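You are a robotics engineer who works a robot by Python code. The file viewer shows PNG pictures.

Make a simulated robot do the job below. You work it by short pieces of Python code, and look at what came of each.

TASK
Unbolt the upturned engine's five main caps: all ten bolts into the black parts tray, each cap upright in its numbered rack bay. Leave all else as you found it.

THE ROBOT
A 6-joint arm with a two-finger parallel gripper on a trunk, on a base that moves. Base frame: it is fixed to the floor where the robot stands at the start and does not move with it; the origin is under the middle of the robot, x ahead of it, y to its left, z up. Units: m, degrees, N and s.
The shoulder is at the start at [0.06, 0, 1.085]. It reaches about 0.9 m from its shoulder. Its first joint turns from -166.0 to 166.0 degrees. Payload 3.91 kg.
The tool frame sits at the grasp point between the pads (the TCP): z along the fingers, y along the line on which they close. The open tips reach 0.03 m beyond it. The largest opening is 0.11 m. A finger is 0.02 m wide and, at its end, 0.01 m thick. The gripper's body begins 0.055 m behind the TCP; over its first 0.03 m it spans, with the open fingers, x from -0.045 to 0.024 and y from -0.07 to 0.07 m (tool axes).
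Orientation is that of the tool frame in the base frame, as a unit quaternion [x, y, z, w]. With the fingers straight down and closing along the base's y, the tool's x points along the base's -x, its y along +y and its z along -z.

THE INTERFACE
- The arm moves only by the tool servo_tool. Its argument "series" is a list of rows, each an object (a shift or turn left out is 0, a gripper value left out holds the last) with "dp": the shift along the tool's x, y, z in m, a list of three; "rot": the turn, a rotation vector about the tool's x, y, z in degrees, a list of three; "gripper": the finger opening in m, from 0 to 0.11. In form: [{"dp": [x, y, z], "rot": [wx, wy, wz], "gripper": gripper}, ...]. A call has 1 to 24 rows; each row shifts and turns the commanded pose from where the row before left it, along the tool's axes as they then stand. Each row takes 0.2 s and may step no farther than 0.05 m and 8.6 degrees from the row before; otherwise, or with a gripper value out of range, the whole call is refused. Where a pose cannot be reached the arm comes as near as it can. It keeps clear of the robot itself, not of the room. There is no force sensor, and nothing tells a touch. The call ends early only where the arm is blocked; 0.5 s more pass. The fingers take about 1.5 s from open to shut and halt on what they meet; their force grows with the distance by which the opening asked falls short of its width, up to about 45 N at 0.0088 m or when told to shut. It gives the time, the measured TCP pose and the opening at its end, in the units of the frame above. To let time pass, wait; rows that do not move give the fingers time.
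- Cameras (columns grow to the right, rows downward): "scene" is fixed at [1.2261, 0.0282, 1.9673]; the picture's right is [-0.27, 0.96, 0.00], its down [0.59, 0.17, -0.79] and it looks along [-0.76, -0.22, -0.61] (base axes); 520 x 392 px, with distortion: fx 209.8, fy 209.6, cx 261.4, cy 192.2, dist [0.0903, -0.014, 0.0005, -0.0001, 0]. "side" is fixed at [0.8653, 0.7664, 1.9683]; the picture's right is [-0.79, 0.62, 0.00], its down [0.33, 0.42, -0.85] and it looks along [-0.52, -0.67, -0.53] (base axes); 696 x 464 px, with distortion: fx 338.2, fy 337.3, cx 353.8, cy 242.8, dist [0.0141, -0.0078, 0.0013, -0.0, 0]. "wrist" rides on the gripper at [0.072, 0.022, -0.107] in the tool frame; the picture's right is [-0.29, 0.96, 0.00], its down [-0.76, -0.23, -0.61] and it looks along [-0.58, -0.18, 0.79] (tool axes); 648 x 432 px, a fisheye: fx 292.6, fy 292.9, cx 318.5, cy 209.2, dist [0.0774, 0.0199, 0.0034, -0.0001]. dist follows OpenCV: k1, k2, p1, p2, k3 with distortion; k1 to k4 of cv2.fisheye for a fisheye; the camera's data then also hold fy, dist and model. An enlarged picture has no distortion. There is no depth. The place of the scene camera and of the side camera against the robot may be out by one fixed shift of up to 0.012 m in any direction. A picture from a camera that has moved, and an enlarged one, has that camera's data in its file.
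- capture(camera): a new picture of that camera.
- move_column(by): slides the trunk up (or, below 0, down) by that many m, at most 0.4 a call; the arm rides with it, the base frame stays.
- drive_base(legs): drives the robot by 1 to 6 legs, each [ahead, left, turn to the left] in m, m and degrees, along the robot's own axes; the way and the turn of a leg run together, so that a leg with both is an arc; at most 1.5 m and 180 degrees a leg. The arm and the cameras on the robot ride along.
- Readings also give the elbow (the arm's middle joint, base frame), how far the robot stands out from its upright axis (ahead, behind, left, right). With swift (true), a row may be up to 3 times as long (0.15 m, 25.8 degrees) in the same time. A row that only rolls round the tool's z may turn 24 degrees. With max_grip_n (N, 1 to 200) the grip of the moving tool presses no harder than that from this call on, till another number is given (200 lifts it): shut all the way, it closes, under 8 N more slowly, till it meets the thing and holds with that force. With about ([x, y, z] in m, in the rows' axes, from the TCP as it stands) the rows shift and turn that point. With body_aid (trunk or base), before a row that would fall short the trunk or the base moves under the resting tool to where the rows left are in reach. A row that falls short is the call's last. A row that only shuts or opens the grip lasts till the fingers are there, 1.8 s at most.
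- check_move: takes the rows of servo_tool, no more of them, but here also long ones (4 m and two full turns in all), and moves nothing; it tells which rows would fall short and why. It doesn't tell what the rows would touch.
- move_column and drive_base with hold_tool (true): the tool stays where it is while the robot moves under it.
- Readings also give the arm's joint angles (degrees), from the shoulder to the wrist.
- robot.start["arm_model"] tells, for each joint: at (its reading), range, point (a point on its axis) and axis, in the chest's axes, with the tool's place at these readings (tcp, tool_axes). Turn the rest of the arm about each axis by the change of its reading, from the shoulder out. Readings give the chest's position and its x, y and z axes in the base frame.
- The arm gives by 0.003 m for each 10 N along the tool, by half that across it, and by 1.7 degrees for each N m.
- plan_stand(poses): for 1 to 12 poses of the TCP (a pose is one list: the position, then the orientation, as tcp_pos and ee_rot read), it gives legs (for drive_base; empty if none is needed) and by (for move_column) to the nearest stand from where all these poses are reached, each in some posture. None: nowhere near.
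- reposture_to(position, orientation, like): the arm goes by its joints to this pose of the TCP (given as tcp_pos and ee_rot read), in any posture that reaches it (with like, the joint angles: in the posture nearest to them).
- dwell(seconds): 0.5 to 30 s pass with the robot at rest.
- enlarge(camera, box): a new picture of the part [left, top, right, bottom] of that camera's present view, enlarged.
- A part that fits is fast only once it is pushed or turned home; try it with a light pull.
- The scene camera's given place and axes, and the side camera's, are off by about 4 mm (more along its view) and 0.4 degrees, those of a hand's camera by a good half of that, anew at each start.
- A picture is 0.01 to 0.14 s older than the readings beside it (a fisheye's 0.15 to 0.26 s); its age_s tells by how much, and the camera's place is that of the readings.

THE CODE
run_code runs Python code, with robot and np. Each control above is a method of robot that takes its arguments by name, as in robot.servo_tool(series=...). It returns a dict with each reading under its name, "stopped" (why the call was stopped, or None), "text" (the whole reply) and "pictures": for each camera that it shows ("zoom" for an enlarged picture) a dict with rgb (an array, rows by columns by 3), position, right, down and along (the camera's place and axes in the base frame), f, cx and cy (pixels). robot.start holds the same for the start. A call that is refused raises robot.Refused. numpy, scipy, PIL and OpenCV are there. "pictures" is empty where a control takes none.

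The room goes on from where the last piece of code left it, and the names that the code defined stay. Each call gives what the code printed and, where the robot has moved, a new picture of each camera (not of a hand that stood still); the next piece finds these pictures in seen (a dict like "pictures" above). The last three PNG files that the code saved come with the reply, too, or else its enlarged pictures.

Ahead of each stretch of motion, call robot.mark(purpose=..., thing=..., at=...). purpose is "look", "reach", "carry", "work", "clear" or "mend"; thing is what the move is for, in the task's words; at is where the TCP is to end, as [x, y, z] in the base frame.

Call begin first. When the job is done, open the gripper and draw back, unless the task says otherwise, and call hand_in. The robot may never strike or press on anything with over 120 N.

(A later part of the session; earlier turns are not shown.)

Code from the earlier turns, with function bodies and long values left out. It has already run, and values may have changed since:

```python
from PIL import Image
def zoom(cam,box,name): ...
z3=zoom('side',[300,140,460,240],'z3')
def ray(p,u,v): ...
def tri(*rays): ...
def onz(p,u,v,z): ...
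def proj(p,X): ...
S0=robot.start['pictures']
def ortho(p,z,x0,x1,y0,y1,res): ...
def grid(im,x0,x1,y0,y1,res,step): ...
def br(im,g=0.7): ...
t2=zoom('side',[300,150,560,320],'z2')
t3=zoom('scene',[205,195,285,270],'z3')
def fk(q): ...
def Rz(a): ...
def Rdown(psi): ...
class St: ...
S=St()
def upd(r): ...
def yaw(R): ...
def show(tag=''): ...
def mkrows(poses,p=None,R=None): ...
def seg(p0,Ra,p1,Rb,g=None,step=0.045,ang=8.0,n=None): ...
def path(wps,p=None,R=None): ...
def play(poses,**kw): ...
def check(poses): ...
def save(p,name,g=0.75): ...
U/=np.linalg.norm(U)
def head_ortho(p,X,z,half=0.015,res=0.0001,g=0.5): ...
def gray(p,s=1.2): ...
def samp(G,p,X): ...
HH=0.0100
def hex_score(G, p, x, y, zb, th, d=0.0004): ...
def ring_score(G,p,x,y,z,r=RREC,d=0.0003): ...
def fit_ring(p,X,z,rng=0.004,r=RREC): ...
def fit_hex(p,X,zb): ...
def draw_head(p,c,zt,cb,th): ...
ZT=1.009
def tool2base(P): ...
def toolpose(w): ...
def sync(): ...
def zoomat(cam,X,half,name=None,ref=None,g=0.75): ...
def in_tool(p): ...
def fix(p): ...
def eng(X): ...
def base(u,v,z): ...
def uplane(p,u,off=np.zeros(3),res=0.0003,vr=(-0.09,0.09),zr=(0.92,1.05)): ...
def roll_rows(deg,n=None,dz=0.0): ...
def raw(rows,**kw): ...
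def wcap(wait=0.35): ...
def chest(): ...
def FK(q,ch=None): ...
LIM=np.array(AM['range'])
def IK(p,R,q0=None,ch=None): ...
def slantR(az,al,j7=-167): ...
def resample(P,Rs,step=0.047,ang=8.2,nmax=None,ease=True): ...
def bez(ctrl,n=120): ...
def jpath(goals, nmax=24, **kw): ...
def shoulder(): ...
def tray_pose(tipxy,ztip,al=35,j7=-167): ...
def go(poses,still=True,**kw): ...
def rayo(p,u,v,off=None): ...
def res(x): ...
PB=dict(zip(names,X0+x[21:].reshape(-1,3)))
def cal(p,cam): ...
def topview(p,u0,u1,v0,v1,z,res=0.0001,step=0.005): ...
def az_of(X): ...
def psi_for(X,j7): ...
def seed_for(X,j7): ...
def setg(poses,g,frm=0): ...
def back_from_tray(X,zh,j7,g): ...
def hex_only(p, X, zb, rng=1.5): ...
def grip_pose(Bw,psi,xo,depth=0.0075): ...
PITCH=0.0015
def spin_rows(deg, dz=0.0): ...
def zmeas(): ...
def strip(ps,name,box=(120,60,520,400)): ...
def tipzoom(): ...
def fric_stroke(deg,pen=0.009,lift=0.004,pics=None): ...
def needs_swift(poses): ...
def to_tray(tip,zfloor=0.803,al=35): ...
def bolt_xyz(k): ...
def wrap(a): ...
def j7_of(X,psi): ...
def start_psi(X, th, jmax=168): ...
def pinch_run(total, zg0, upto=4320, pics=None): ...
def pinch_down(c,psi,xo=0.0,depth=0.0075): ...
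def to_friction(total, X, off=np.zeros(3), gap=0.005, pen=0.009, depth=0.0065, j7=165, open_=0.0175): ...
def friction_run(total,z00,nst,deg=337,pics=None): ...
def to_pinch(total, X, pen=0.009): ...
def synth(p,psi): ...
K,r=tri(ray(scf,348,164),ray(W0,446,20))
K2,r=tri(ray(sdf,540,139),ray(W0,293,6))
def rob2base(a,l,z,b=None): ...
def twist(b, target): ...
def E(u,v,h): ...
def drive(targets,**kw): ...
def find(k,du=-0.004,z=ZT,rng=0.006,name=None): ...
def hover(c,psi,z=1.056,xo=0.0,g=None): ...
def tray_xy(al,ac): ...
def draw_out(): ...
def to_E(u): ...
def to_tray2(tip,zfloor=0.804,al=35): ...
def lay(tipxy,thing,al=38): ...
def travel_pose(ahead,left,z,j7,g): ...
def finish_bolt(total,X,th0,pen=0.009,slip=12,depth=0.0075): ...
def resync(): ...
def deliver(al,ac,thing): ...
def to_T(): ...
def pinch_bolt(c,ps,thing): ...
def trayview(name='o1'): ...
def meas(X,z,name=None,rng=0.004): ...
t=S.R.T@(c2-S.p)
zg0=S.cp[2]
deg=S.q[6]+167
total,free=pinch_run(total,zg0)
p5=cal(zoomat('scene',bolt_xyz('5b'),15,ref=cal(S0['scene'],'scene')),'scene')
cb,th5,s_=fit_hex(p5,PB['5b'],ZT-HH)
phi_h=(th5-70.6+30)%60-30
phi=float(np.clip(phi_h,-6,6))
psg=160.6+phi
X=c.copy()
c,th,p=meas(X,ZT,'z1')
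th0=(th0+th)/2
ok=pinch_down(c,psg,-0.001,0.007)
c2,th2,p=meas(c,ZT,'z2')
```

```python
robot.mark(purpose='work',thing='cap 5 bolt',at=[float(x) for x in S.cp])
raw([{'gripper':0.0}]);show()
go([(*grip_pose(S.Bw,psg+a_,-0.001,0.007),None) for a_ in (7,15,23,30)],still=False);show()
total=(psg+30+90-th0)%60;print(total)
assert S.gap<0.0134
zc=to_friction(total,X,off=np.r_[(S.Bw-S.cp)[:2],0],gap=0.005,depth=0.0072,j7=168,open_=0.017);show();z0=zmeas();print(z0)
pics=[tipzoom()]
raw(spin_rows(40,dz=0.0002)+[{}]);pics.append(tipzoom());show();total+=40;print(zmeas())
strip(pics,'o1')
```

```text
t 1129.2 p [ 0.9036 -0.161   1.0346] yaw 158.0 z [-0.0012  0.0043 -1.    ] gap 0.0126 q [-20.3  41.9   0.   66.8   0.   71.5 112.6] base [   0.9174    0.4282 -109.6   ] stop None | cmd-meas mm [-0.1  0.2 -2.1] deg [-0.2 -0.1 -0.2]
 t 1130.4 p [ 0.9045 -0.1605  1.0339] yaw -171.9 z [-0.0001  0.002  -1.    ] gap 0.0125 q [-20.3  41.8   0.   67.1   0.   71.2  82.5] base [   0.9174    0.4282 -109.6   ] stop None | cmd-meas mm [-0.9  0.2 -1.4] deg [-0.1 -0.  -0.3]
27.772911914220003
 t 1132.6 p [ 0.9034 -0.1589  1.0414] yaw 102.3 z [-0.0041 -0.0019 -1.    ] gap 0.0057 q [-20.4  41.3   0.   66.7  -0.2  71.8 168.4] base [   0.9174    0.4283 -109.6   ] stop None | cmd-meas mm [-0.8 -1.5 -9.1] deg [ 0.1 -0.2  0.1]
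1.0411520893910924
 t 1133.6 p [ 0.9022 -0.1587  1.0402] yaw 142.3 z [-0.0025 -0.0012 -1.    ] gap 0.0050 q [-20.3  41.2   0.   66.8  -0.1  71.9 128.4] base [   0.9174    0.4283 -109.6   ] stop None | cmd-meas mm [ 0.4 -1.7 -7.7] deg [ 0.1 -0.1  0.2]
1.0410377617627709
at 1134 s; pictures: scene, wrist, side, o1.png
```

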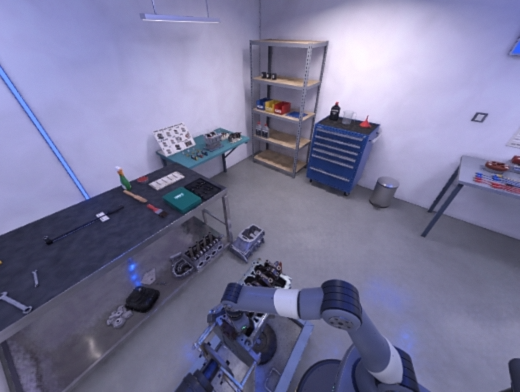

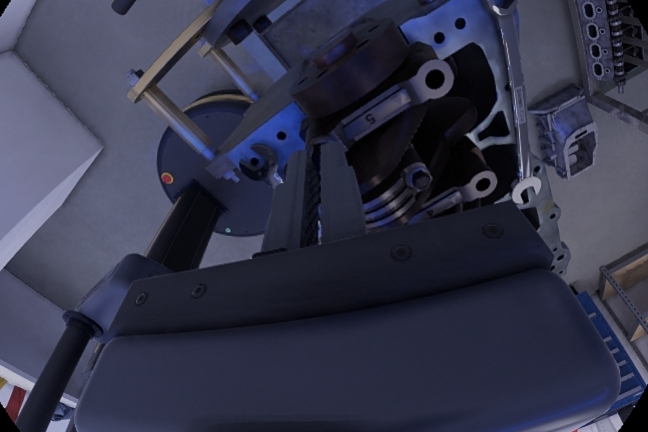

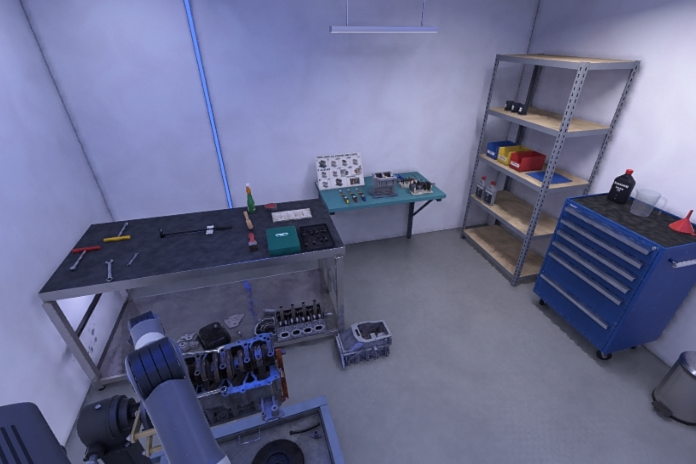

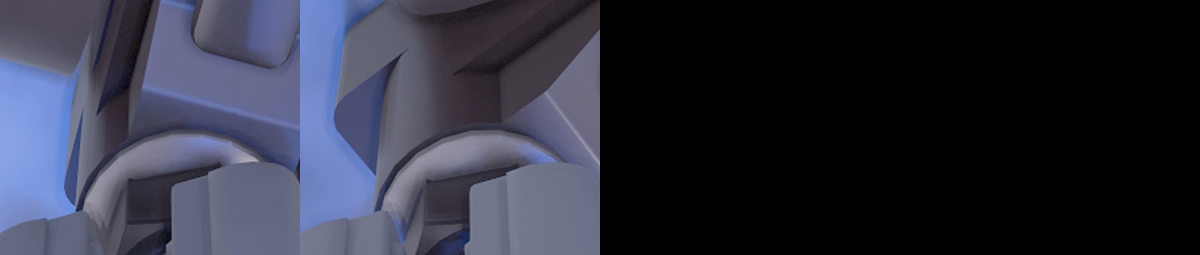

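```python
d=S.q[6]+168.2;raw(spin_rows(d,dz=d/360*PITCH)+[{}]);total+=d;print(total,zmeas())
pics=[]
total,ok=friction_run(total,1.041,11,pics=pics)
strip(pics[:4]+pics[-4:],'o1')
if ok:
    total,free=finish_bolt(total,X,th0,slip=10,depth=0.007);print(free)
    _=zoomat('wrist',S.p-[0,0,0.03],60,'z2',g=0.55)
```

```text
364.37291191422 1.0422146211569965
701.37291191422 1.0442 1.0439 -168.5
1038.37291191422 1.0456 1.0453 -168.2
1375.37291191422 1.0463 1.0467 -168.1
1712.37291191422 1.0484 1.0481 -168.2
2049.37291191422 1.0491 1.0495 -168.3
2386.37291191422 1.0508 1.0509 -168.1
2723.37291191422 1.0522 1.0523 -168.3
3060.37291191422 1.0533 1.0538 -168.4
3397.37291191422 1.0549 1.0552 -168.3
3734.37291191422 1.0567 1.0566 -168.3
4071.37291191422 1.0584 1.058 -168.0
bolt [ 0.9002 -0.1599  1.0258] r 0.00437 sc 0.69 hexoff [ 0.68 -0.35] th 47.7 sc 0.63 in tool mm [-1.11  0.49 42.2 ]
hex expected 51.4 seen 47.7
down: lag 0.0000 (was -0.0009)
grip t 1223.2 p [ 0.9017 -0.1598  1.0481] yaw 139.0 z [-0.0009  0.0089 -1.    ] gap 0.0128 q [-20.1  41.1   0.   65.5  -0.1  73.7 131.5] base [   0.9174    0.4282 -109.6   ] stop None | cmd-meas mm [-0.3 -0.3 -0.1] deg [-0.5 -0.1  0.2]
total 4358.669135530759 lag -0.0019277698607933491 gap 0.0128
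True
at 1227 s; pictures: scene, wrist, side, o1.png, z1.png, z2.png
```

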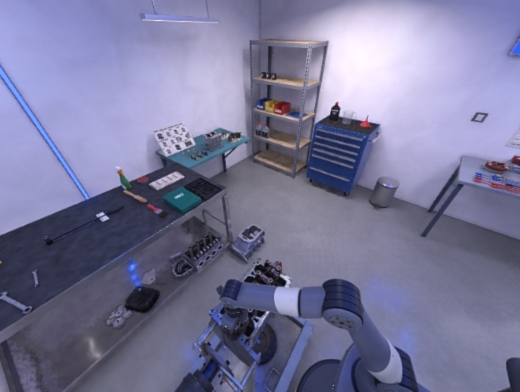

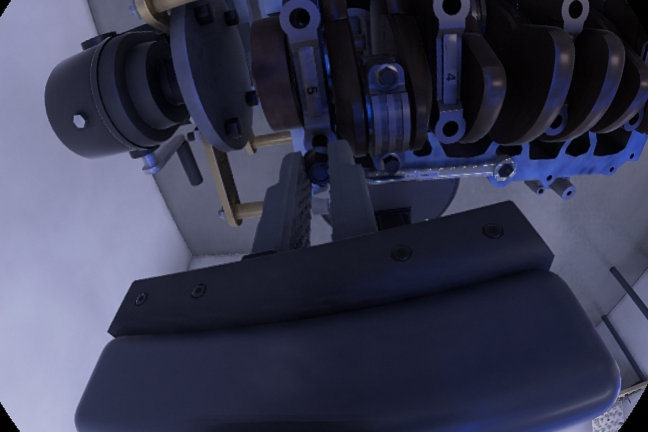

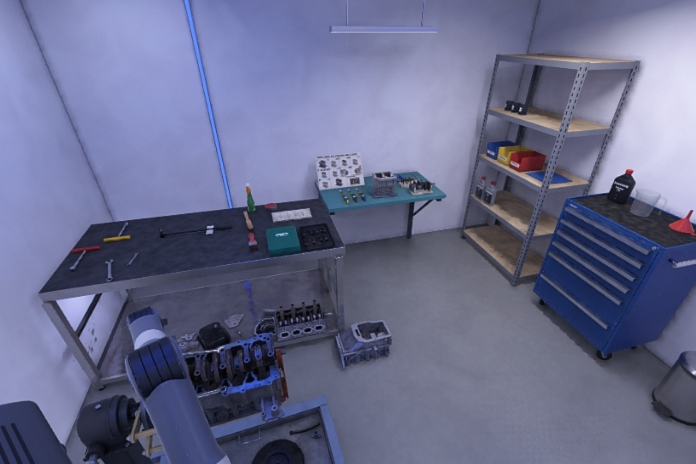

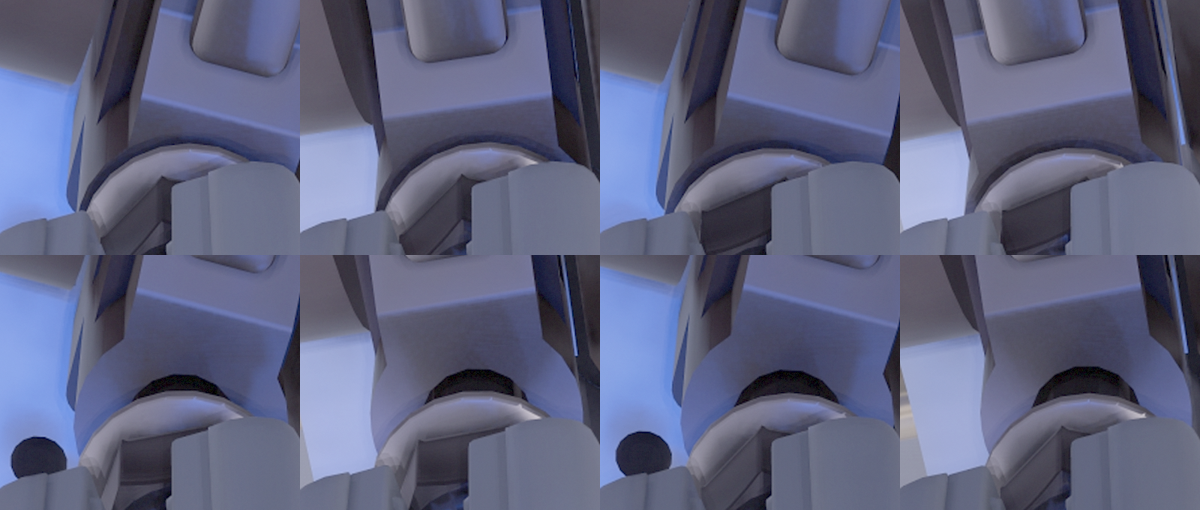

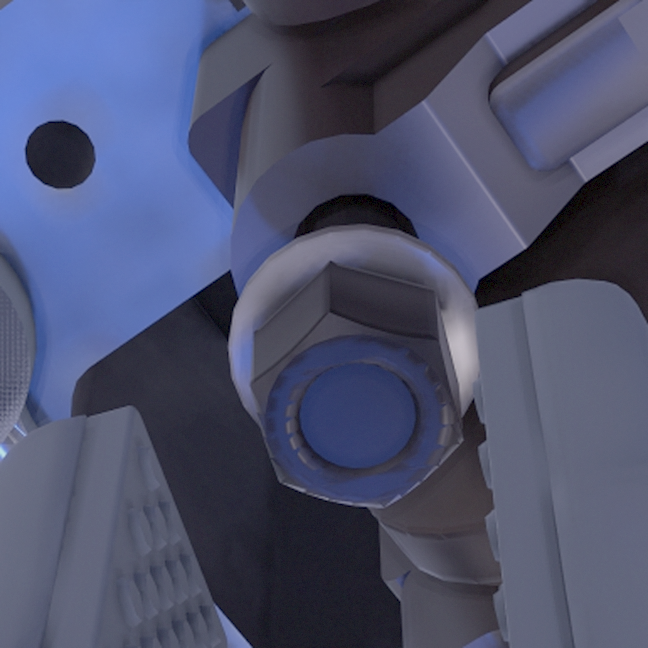

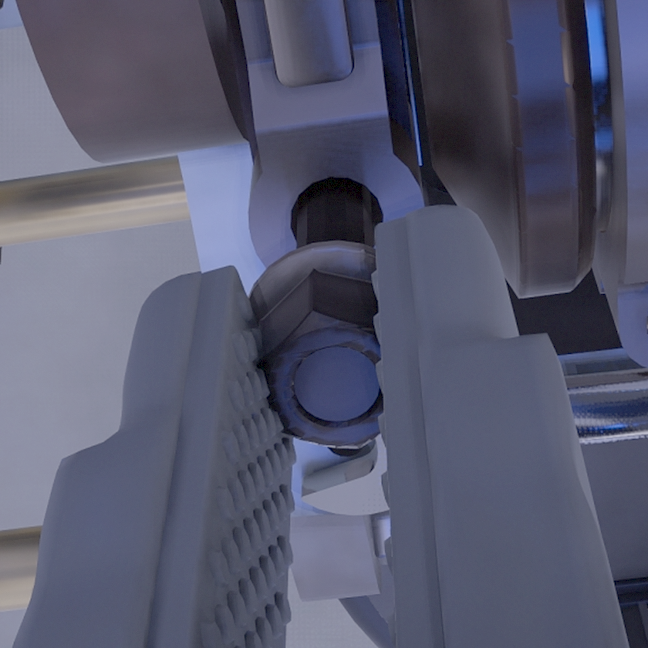

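```python
deliver(0.256,0.001,'cap 5 bolt')
```

```text
out t 1228.0 p [ 0.9003 -0.1593  1.1496] yaw 78.6 z [-0.0028  0.0003 -1.    ] gap 0.0128 q [ -20.1   36.4    0.    55.3    0.    88.3 -168.2] base [   0.9174    0.4282 -109.6   ] stop None | cmd-meas mm [ 1.1 -0.8 -0.4] deg [-0.  -0.2  0.1]
drove 7.9 s [[-0.015, -0.54, 0.2], [0.202, -0.203, 0.0], [0.59, -0.0, 0.0]] at [  -0.0413   -0.0615 -108.9   ] eng [-0.6016 -0.1848] miss [-0.0003 -0.005   0.5   ] None
 t 1235.9 p [-0.0457 -0.6453  1.149 ] yaw 79.3 z [-0.0011 -0.0009 -1.    ] gap 0.0128 q [ -20.1   36.5    0.    55.3    0.    88.3 -168.2] base [  -0.0413   -0.0615 -108.9   ] stop None | cmd-meas mm [ 0.1 -0.5  0.2] deg [ 0. -0. -0.]
[ -11.5821   79.4162    0.       33.1002    0.0563   15.4417 -167.0115]
 t 1238.7 p [-0.1617 -0.9246  0.8737] yaw 69.7 z [-0.098  -0.7791 -0.6192] gap 0.0128 q [ -11.4   82.     0.    31.9    1.1   14.3 -168.1] base [  -0.0413   -0.0614 -108.9   ] stop None | cmd-meas mm [ 0.7  0.8 -0.6] deg [-0.2  0.1 -0.1]
tip [-0.1715 -1.0025  0.8118]
at 1240 s; pictures: scene, wrist, side, z1.png, z2.png, z3.png
```

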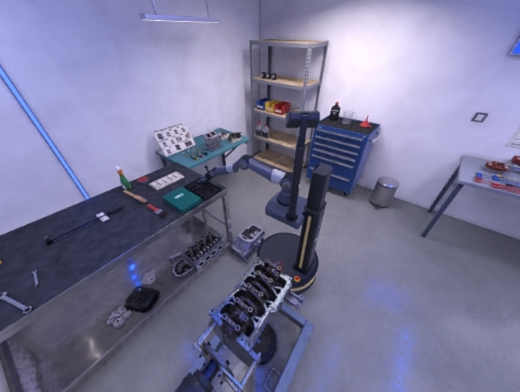

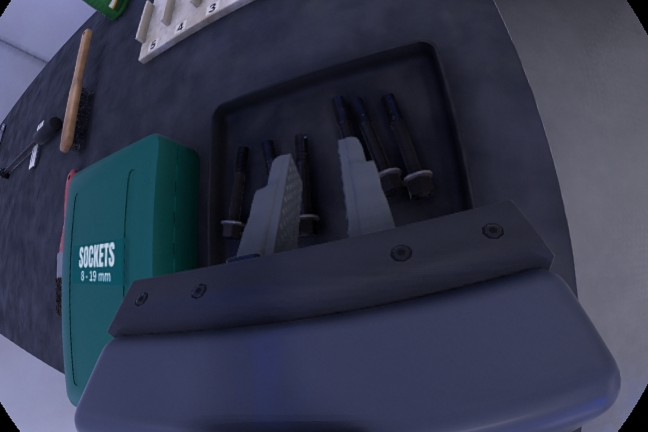

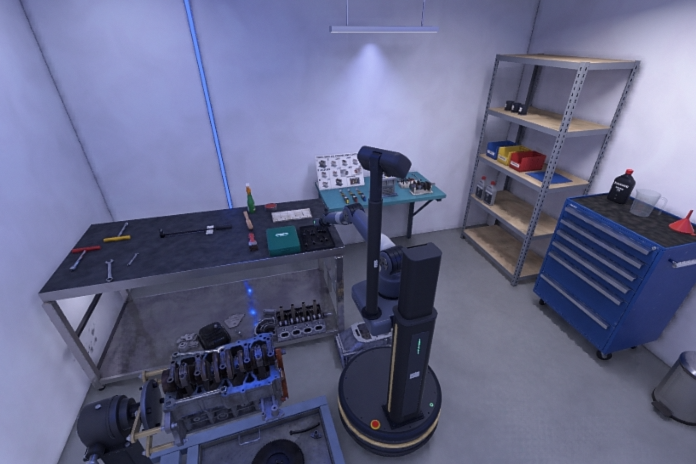

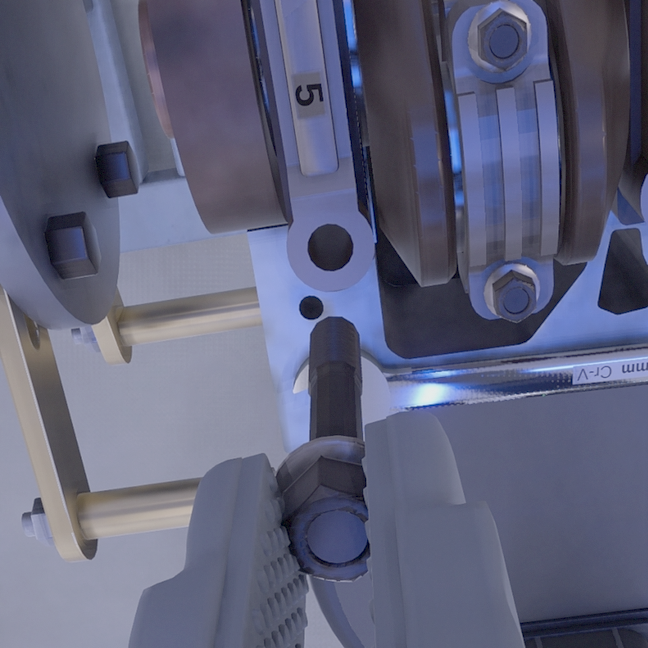

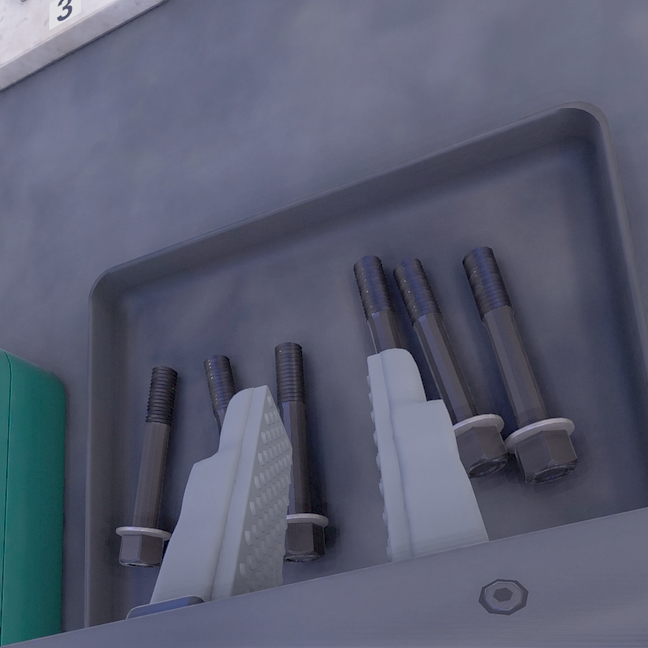

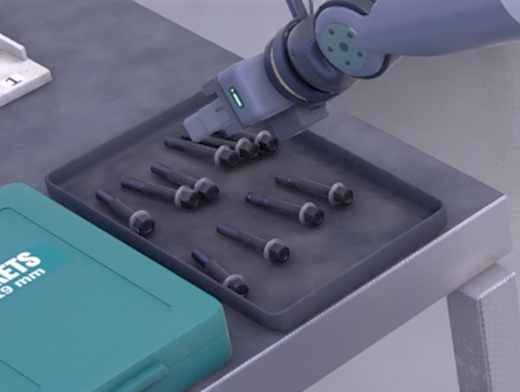

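```python
BC=PB['bc'][:2];BA=np.array([-0.385,-0.923]);BS=np.array([0.923,-0.385])
def bn(X): X=np.array(X)[...,:2]-BC;return np.stack([X@BA,X@BS],-1)
def Bp(a_,s_,h): X=BC+a_*BA+s_*BS;return np.array([X[0],X[1],h])
t1c=cal(zoom('scene',[145,110,285,215],'z1'),'scene')
t2c=cal(t2,'side');t3c=cal(t3,'scene');z3c=cal(z3,'side')
X,r=tri(ray(t1c,386,101),ray(t2c,392,121));print('teal front right',X,bn(X),r);ztl=X[2]
print('teal front',bn(onz(t1c,160,211,ztl)),bn(onz(z3c,422,277,ztl)),bn(onz(z3c,635,251,ztl)))
print('bench end',bn(onz(t1c,111,193,0.80)),bn(onz(t1c,300,291,0.80)),'leg',bn(onz(t3c,192,262,0)))
for uv,z in [((274,360),0),((180,292),0),((360,250),0),((359,182),0.12),((302,152),0.12),((364,195),0.1),((347,262),0.02)]: print('sump',bn(onz(t3c,*uv,z)))
print('labels',[bn(PB[k]).round(3).tolist() for k in ('l1','l2','l3','l4','l5')])
sm=cal(zoom('side',[325,305,405,380],'z2'),'side')
print('stand',bn(K),bn(K2),'T',bn(S.base))
```

```text
teal front right [-1.4518 -0.8816  0.7572] [ 0.646  -1.0761] [0.0002 0.0002]
teal front [ 0.6477 -0.0528] [ 0.6397 -0.6148] [ 0.6386 -1.071 ]
bench end [0.7795 0.0125] [-0.0043  0.0068] leg [-0.0051  0.0299]
sump [-0.307   0.1028]
sump [-0.0407  0.1027]
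sump [-0.2741 -0.2251]
sump [-0.2151 -0.2956]
sump [-0.0576 -0.2868]
sump [-0.2363 -0.2867]
sump [-0.2814 -0.1689]
labels [[0.463, 0.168], [0.461, 0.222], [0.461, 0.277], [0.462, 0.331], [0.462, 0.385]]
stand [-1.1153  0.2344] [-0.5422  0.2685] T [-0.654 -0.09 ]
at 1240 s; pictures: z1.png, z2.png
```

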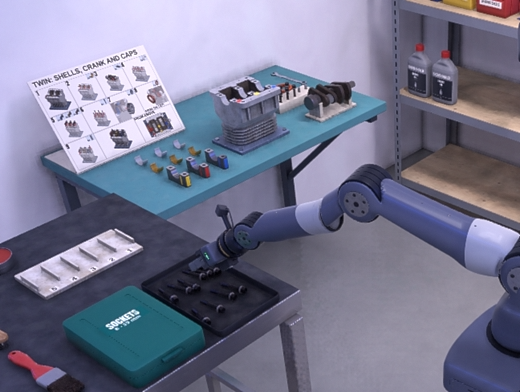

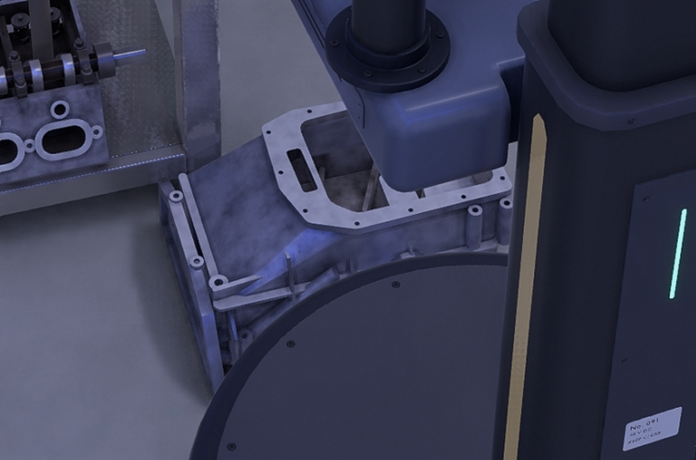

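```python
import inspect
show()
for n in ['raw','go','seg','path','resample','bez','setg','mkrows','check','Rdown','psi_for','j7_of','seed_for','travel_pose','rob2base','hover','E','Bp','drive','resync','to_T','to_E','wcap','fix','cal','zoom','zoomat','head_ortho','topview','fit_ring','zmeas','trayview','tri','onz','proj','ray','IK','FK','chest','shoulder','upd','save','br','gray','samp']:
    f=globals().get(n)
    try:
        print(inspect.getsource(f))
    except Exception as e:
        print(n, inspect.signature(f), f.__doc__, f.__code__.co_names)
```

```text
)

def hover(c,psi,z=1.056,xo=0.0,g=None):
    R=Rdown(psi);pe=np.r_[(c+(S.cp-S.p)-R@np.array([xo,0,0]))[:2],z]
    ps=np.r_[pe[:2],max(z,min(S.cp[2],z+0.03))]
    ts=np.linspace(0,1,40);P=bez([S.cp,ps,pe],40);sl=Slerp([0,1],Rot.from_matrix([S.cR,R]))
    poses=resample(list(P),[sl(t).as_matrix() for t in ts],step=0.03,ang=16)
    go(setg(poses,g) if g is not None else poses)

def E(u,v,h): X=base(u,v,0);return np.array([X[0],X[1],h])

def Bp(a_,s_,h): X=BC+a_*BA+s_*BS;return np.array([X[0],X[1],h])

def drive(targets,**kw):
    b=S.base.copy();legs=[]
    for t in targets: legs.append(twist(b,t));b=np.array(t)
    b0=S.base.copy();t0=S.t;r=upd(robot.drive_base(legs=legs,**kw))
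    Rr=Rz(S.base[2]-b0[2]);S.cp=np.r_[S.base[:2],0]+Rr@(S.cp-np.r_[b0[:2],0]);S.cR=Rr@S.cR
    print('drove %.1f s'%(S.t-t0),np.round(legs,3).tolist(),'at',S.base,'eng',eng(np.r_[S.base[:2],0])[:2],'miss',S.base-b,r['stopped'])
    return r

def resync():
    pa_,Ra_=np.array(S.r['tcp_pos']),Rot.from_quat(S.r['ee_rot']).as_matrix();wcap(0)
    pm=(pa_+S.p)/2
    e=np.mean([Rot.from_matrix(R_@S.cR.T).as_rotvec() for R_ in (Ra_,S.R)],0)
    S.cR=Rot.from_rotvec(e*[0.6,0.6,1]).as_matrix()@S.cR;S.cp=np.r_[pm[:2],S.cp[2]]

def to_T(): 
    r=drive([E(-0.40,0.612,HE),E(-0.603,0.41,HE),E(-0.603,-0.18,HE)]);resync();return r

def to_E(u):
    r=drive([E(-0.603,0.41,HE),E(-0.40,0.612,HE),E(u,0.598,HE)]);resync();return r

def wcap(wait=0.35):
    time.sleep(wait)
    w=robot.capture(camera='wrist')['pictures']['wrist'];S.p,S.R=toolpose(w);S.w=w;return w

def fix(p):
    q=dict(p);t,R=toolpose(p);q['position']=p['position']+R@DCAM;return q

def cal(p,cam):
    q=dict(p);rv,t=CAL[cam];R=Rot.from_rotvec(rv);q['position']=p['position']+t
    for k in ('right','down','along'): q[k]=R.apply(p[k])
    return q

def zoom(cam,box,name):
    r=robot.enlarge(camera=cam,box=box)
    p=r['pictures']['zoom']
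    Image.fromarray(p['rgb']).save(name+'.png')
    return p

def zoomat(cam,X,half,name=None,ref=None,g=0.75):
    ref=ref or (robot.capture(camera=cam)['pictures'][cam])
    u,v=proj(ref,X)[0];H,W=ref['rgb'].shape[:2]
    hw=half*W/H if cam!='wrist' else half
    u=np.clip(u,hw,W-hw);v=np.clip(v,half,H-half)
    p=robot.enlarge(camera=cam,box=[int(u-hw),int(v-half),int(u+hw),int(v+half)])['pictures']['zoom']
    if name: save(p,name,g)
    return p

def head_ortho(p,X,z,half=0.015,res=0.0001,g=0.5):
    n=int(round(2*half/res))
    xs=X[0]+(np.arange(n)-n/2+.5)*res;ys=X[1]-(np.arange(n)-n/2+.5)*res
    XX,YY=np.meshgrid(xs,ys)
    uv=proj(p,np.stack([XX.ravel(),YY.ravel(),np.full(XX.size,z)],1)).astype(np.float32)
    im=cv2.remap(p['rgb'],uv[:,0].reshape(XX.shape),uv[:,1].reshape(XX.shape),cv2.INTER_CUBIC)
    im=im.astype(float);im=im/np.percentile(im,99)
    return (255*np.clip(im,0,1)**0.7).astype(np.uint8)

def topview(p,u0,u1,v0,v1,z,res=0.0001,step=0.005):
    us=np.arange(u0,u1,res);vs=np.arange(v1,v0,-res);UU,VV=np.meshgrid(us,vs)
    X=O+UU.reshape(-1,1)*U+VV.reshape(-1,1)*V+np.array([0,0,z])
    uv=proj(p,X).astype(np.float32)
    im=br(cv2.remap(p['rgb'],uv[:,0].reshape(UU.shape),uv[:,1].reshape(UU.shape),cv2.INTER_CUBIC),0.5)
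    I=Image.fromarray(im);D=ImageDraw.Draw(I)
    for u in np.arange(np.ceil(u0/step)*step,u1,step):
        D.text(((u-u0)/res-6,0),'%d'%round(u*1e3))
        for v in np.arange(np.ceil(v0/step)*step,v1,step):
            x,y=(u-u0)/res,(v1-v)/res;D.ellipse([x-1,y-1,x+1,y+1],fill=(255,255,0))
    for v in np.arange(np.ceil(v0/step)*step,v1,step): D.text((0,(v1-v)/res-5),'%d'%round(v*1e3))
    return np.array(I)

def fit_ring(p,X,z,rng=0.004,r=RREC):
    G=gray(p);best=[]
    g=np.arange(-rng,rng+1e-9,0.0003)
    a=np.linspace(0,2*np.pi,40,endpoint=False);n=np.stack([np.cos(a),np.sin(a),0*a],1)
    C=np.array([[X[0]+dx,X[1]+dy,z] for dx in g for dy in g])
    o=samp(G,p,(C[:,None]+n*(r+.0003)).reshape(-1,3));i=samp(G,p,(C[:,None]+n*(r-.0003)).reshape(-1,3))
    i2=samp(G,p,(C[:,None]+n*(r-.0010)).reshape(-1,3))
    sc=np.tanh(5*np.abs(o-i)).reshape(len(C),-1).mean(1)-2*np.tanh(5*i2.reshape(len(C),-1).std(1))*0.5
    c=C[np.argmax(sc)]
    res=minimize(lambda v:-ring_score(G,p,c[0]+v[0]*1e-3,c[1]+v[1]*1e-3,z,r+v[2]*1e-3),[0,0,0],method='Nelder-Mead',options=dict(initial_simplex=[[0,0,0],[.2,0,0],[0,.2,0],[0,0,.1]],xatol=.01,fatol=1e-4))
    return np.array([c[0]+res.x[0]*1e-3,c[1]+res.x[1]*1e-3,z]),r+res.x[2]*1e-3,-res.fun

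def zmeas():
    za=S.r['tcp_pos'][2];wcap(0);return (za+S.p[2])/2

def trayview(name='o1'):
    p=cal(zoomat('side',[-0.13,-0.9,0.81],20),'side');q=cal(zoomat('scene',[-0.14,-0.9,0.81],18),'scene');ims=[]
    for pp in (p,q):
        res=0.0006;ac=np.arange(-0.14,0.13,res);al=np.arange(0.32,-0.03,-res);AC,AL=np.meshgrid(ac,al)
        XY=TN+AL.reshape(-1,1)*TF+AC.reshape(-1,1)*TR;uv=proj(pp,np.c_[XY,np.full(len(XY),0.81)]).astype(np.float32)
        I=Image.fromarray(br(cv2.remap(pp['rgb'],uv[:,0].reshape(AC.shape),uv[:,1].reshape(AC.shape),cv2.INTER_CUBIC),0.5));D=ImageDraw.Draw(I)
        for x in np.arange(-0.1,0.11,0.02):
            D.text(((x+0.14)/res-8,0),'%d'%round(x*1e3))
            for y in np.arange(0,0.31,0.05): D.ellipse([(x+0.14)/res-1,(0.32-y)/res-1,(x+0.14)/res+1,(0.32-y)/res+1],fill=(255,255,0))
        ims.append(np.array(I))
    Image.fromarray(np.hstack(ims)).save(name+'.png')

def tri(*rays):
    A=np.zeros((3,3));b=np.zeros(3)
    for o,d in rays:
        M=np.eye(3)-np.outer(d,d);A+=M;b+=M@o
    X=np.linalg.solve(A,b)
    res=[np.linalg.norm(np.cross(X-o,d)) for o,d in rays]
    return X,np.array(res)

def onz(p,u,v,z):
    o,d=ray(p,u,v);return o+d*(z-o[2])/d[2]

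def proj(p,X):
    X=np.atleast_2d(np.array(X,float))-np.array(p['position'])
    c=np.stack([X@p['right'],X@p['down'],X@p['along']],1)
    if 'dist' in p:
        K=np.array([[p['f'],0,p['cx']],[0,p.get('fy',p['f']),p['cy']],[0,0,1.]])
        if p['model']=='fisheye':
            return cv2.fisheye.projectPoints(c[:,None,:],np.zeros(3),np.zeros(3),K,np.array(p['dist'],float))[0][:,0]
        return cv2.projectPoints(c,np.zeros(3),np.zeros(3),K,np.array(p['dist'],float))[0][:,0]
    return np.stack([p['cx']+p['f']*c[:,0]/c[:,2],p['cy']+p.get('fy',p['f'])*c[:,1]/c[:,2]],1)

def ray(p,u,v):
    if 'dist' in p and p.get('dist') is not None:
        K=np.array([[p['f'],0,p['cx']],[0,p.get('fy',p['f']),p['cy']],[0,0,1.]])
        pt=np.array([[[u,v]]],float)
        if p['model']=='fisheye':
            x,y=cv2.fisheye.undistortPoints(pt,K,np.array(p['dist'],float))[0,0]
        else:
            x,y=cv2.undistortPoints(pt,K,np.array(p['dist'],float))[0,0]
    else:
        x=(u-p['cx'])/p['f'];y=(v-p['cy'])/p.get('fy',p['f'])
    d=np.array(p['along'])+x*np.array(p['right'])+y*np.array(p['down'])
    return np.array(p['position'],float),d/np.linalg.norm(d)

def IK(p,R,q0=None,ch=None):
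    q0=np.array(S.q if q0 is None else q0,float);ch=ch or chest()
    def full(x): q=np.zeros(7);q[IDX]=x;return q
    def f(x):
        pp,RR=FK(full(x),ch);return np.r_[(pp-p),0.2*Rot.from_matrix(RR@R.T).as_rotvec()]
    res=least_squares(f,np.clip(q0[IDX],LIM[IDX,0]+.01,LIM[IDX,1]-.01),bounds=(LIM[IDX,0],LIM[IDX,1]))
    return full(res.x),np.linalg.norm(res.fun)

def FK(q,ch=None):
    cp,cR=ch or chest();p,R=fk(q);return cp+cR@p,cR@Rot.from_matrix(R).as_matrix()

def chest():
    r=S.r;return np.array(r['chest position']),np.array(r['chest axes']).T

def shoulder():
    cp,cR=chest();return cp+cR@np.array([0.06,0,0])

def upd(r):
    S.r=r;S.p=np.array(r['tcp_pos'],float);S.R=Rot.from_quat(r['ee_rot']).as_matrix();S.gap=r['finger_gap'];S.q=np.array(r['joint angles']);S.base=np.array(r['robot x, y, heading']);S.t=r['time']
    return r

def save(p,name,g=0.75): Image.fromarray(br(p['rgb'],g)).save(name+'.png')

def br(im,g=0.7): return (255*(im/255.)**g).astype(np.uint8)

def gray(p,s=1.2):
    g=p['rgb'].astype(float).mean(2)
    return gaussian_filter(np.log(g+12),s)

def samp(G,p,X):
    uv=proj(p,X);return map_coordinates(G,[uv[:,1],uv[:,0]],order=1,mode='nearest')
at 1240 s; pictures: none, as the robot has not moved
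```

```python
show()
print(S.r.keys())
```

```text
t 1239.5 p [-0.1618 -0.9256  0.8732] yaw 69.8 z [-0.0972 -0.779  -0.6194] gap 0.0236 q [ -11.4   82.1    0.    31.7    0.9   14.5 -168. ] base [  -0.0413   -0.0614 -108.9   ] stop None | cmd-meas mm [ 0.9  1.8 -0.1] deg [-0.3  0.1 -0.2]
dict_keys(['stopped', 'text', 'time', 'tcp_pos', 'ee_rot', 'finger_gap', 'joint angles', 'elbow', "joints allow a turn about the tool's z of", 'trunk travel left (down, up)', 'robot x, y, heading', 'stands out', 'chest position', 'chest axes', 'pictures'])
at 1240 s; pictures: none, as the robot has not moved
```

```python
sc=robot.capture(camera='scene')['pictures']['scene'];sd=robot.capture(camera='side')['pictures']['side']
Image.fromarray(br(sd['rgb'])).resize((1392,928),Image.LANCZOS).save('a1.png')
Image.fromarray(br(sc['rgb'])).resize((1300,980),Image.LANCZOS).save('a2.png')
p=zoomat('scene',base(0.16,0,0.99),40,'a3',sc)
print(S.r['stands out'],S.r['elbow'])
```

```text
[0.888, 0.296, 0.296, 0.296] [-0.1039, -0.4698, 1.1652]
at 1240 s; pictures: a1.png, a2.png, a3.png
```

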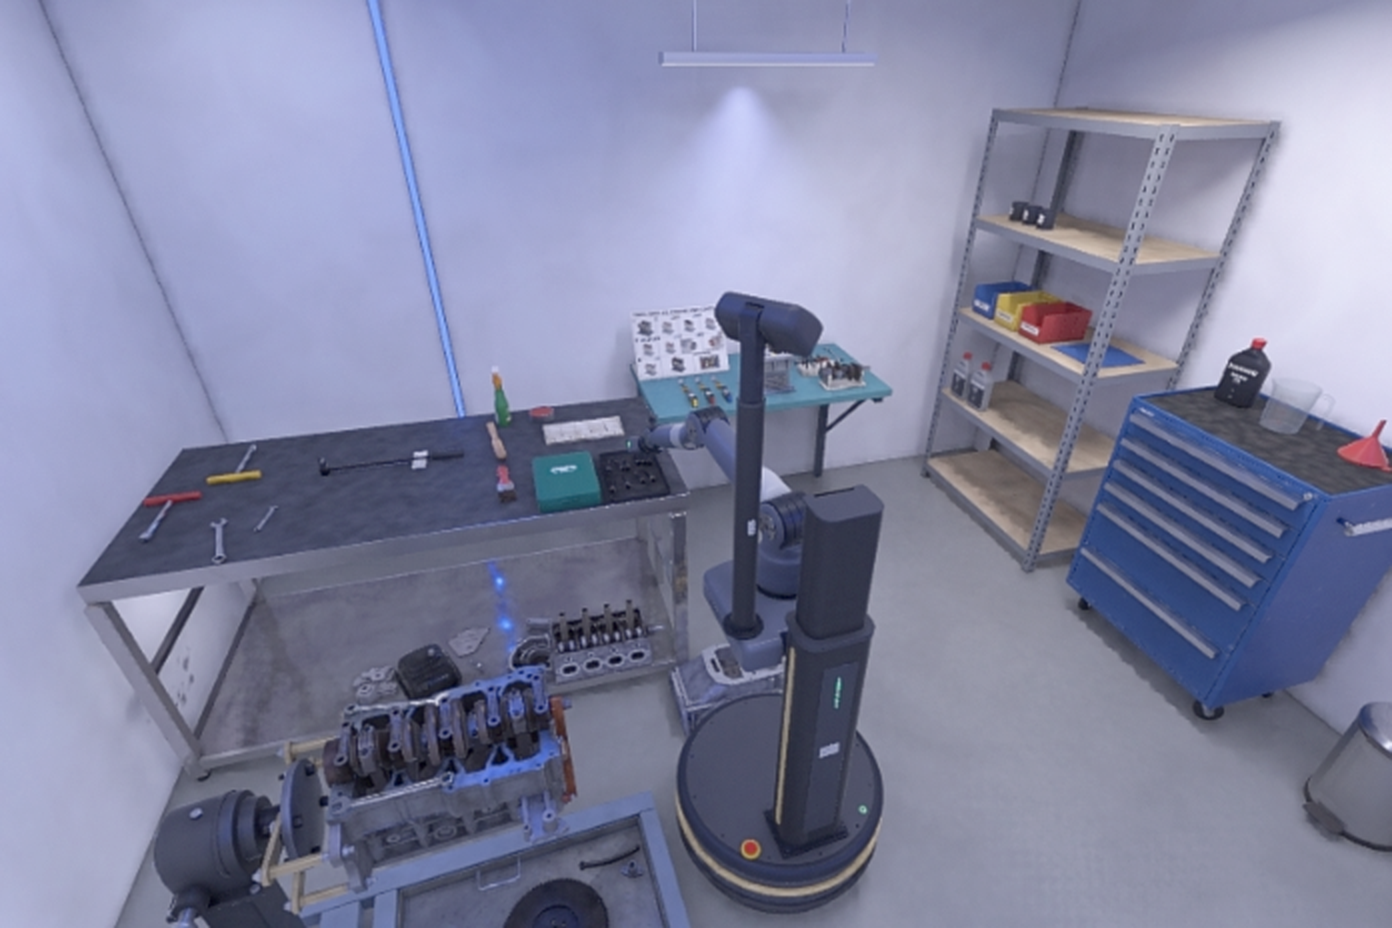

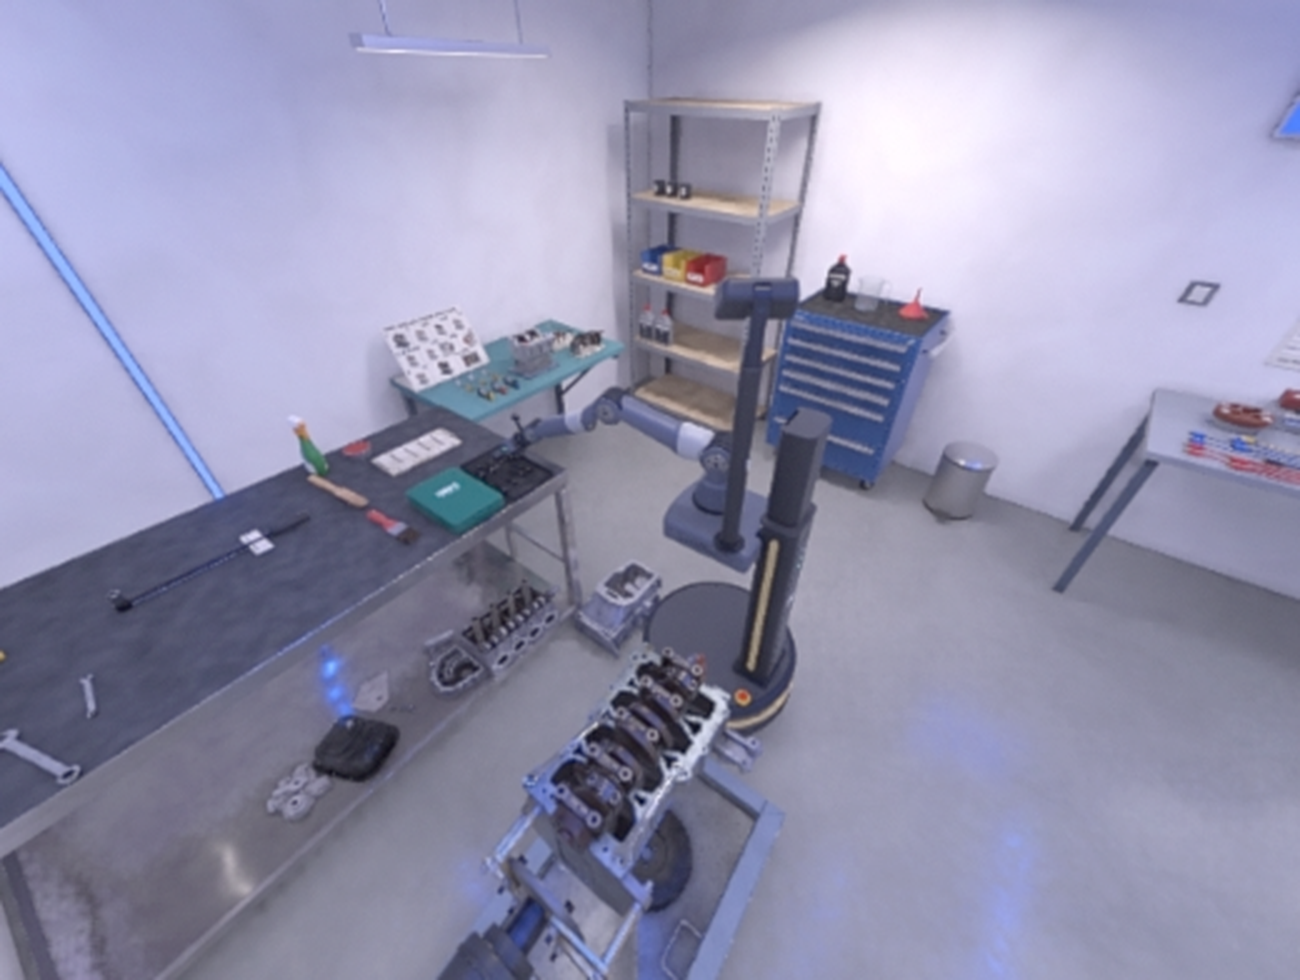

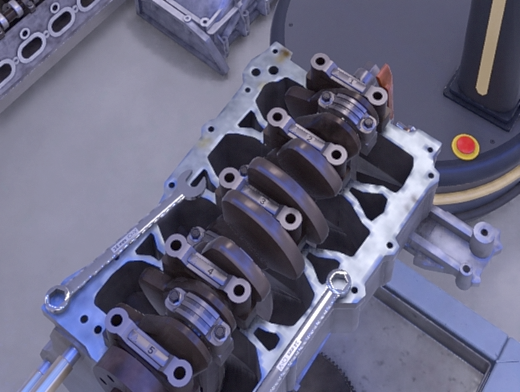

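```python
print(LIM.tolist())
HF=-22.6
F1=E(-0.585,-0.12,HF)
def inrob(X,b):
    h=np.radians(b[2]);d_=np.array(X[:2])-np.array(b[:2]);return np.array([d_@[np.cos(h),np.sin(h)],d_@[-np.sin(h),np.cos(h)]])
al=inrob(base(0,0,0),F1);j7=HF+np.degrees(np.arctan2(al[1],al[0]-0.06))+19.4
print(al,j7)
poses=travel_pose(al[0],al[1],1.10,j7,0.11)
print(check(poses))
print(np.round([p_ for p_,_,_ in poses],3))
```

```text
[[-164.0, 164.0], [-84.0, 118.0], [0.0, 0.0], [2.0, 152.0], [-164.0, 164.0], [-115.0, 115.0], [-172.0, 172.0]]
[0.5774 0.1524] 13.210654453344532
12 cam min z 1.013 tip z [np.float64(0.877), np.float64(0.922), np.float64(0.962), np.float64(0.989)]
every row is in reach
[[-0.161 -0.924  0.896]
 [-0.158 -0.919  0.941]
 [-0.151 -0.902  0.982]
 [-0.142 -0.877  1.012]
 [-0.133 -0.85   1.032]
 [-0.124 -0.823  1.046]
 [-0.116 -0.794  1.057]
 [-0.108 -0.764  1.067]
 [-0.101 -0.734  1.077]
 [-0.094 -0.703  1.086]
 [-0.087 -0.672  1.095]
 [-0.084 -0.657  1.1  ]]
at 1240 s; pictures: scene, wrist, side
```

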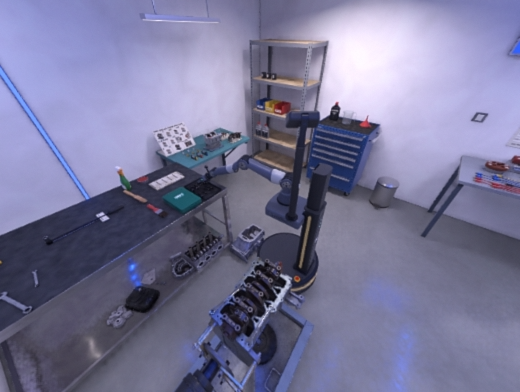

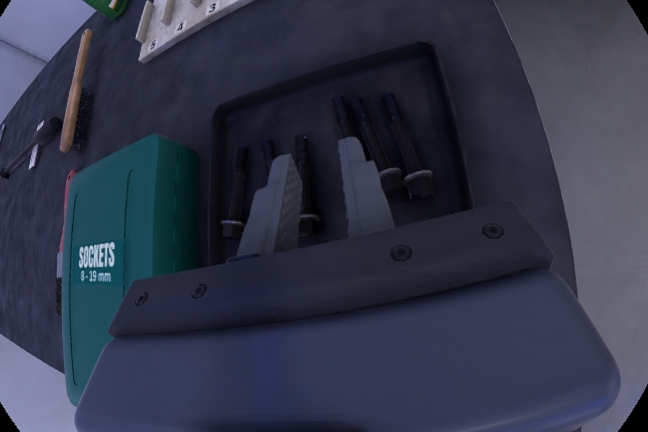

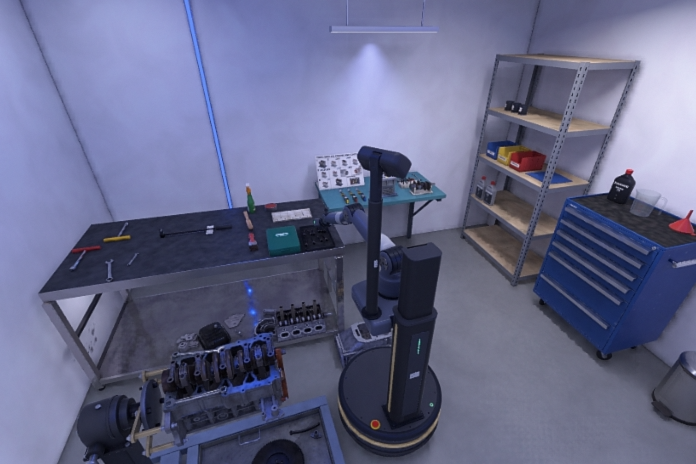

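```python
robot.mark(purpose='clear',thing='black parts tray',at=[float(x) for x in poses[-1][0]])
go(poses,still=False);show()
robot.mark(purpose='reach',thing='main cap 1',at=[float(x) for x in base(0,0,1.012)])
drive([F1]);resync();show()
print(eng(S.p))
w=wcap(0.3)
p=fix(zoomat('wrist',base(0,0,0.9975),110,'a1',w))
Image.fromarray(topview(p,-0.03,0.05,-0.07,0.07,0.9975,res=0.00015,step=0.01)).save('a2.png')
```

```text
t 1242.6 p [-0.0841 -0.6557  1.1011] yaw -106.3 z [-0.0024  0.0032 -1.    ] gap 0.1103 q [-16.   39.7   0.   58.5  -0.3  81.8  13.4] base [  -0.0413   -0.0614 -108.9   ] stop None | cmd-meas mm [-0.1 -1.3 -1.1] deg [-0.2 -0.1  0.3]
drove 4.1 s [[-0.039, 0.062, 86.3]] at [  0.0042  -0.0064 -22.9   ] eng [-0.577  -0.1177] miss [ 0.0083 -0.0005 -0.3   ] None
 t 1246.7 p [ 0.5917 -0.0935  1.0997] yaw -20.0 z [-0.0052 -0.004  -1.    ] gap 0.1103 q [-16.   39.8   0.   58.4  -0.3  81.9  13.2] base [  0.0042  -0.0064 -22.9   ] stop None | cmd-meas mm [-0.8 -0.6  0.3] deg [ 0.1 -0.2 -0.1]
[ 0.0061 -0.0047  1.0997]
at 1247 s; pictures: scene, wrist, side, a1.png, a2.png
```

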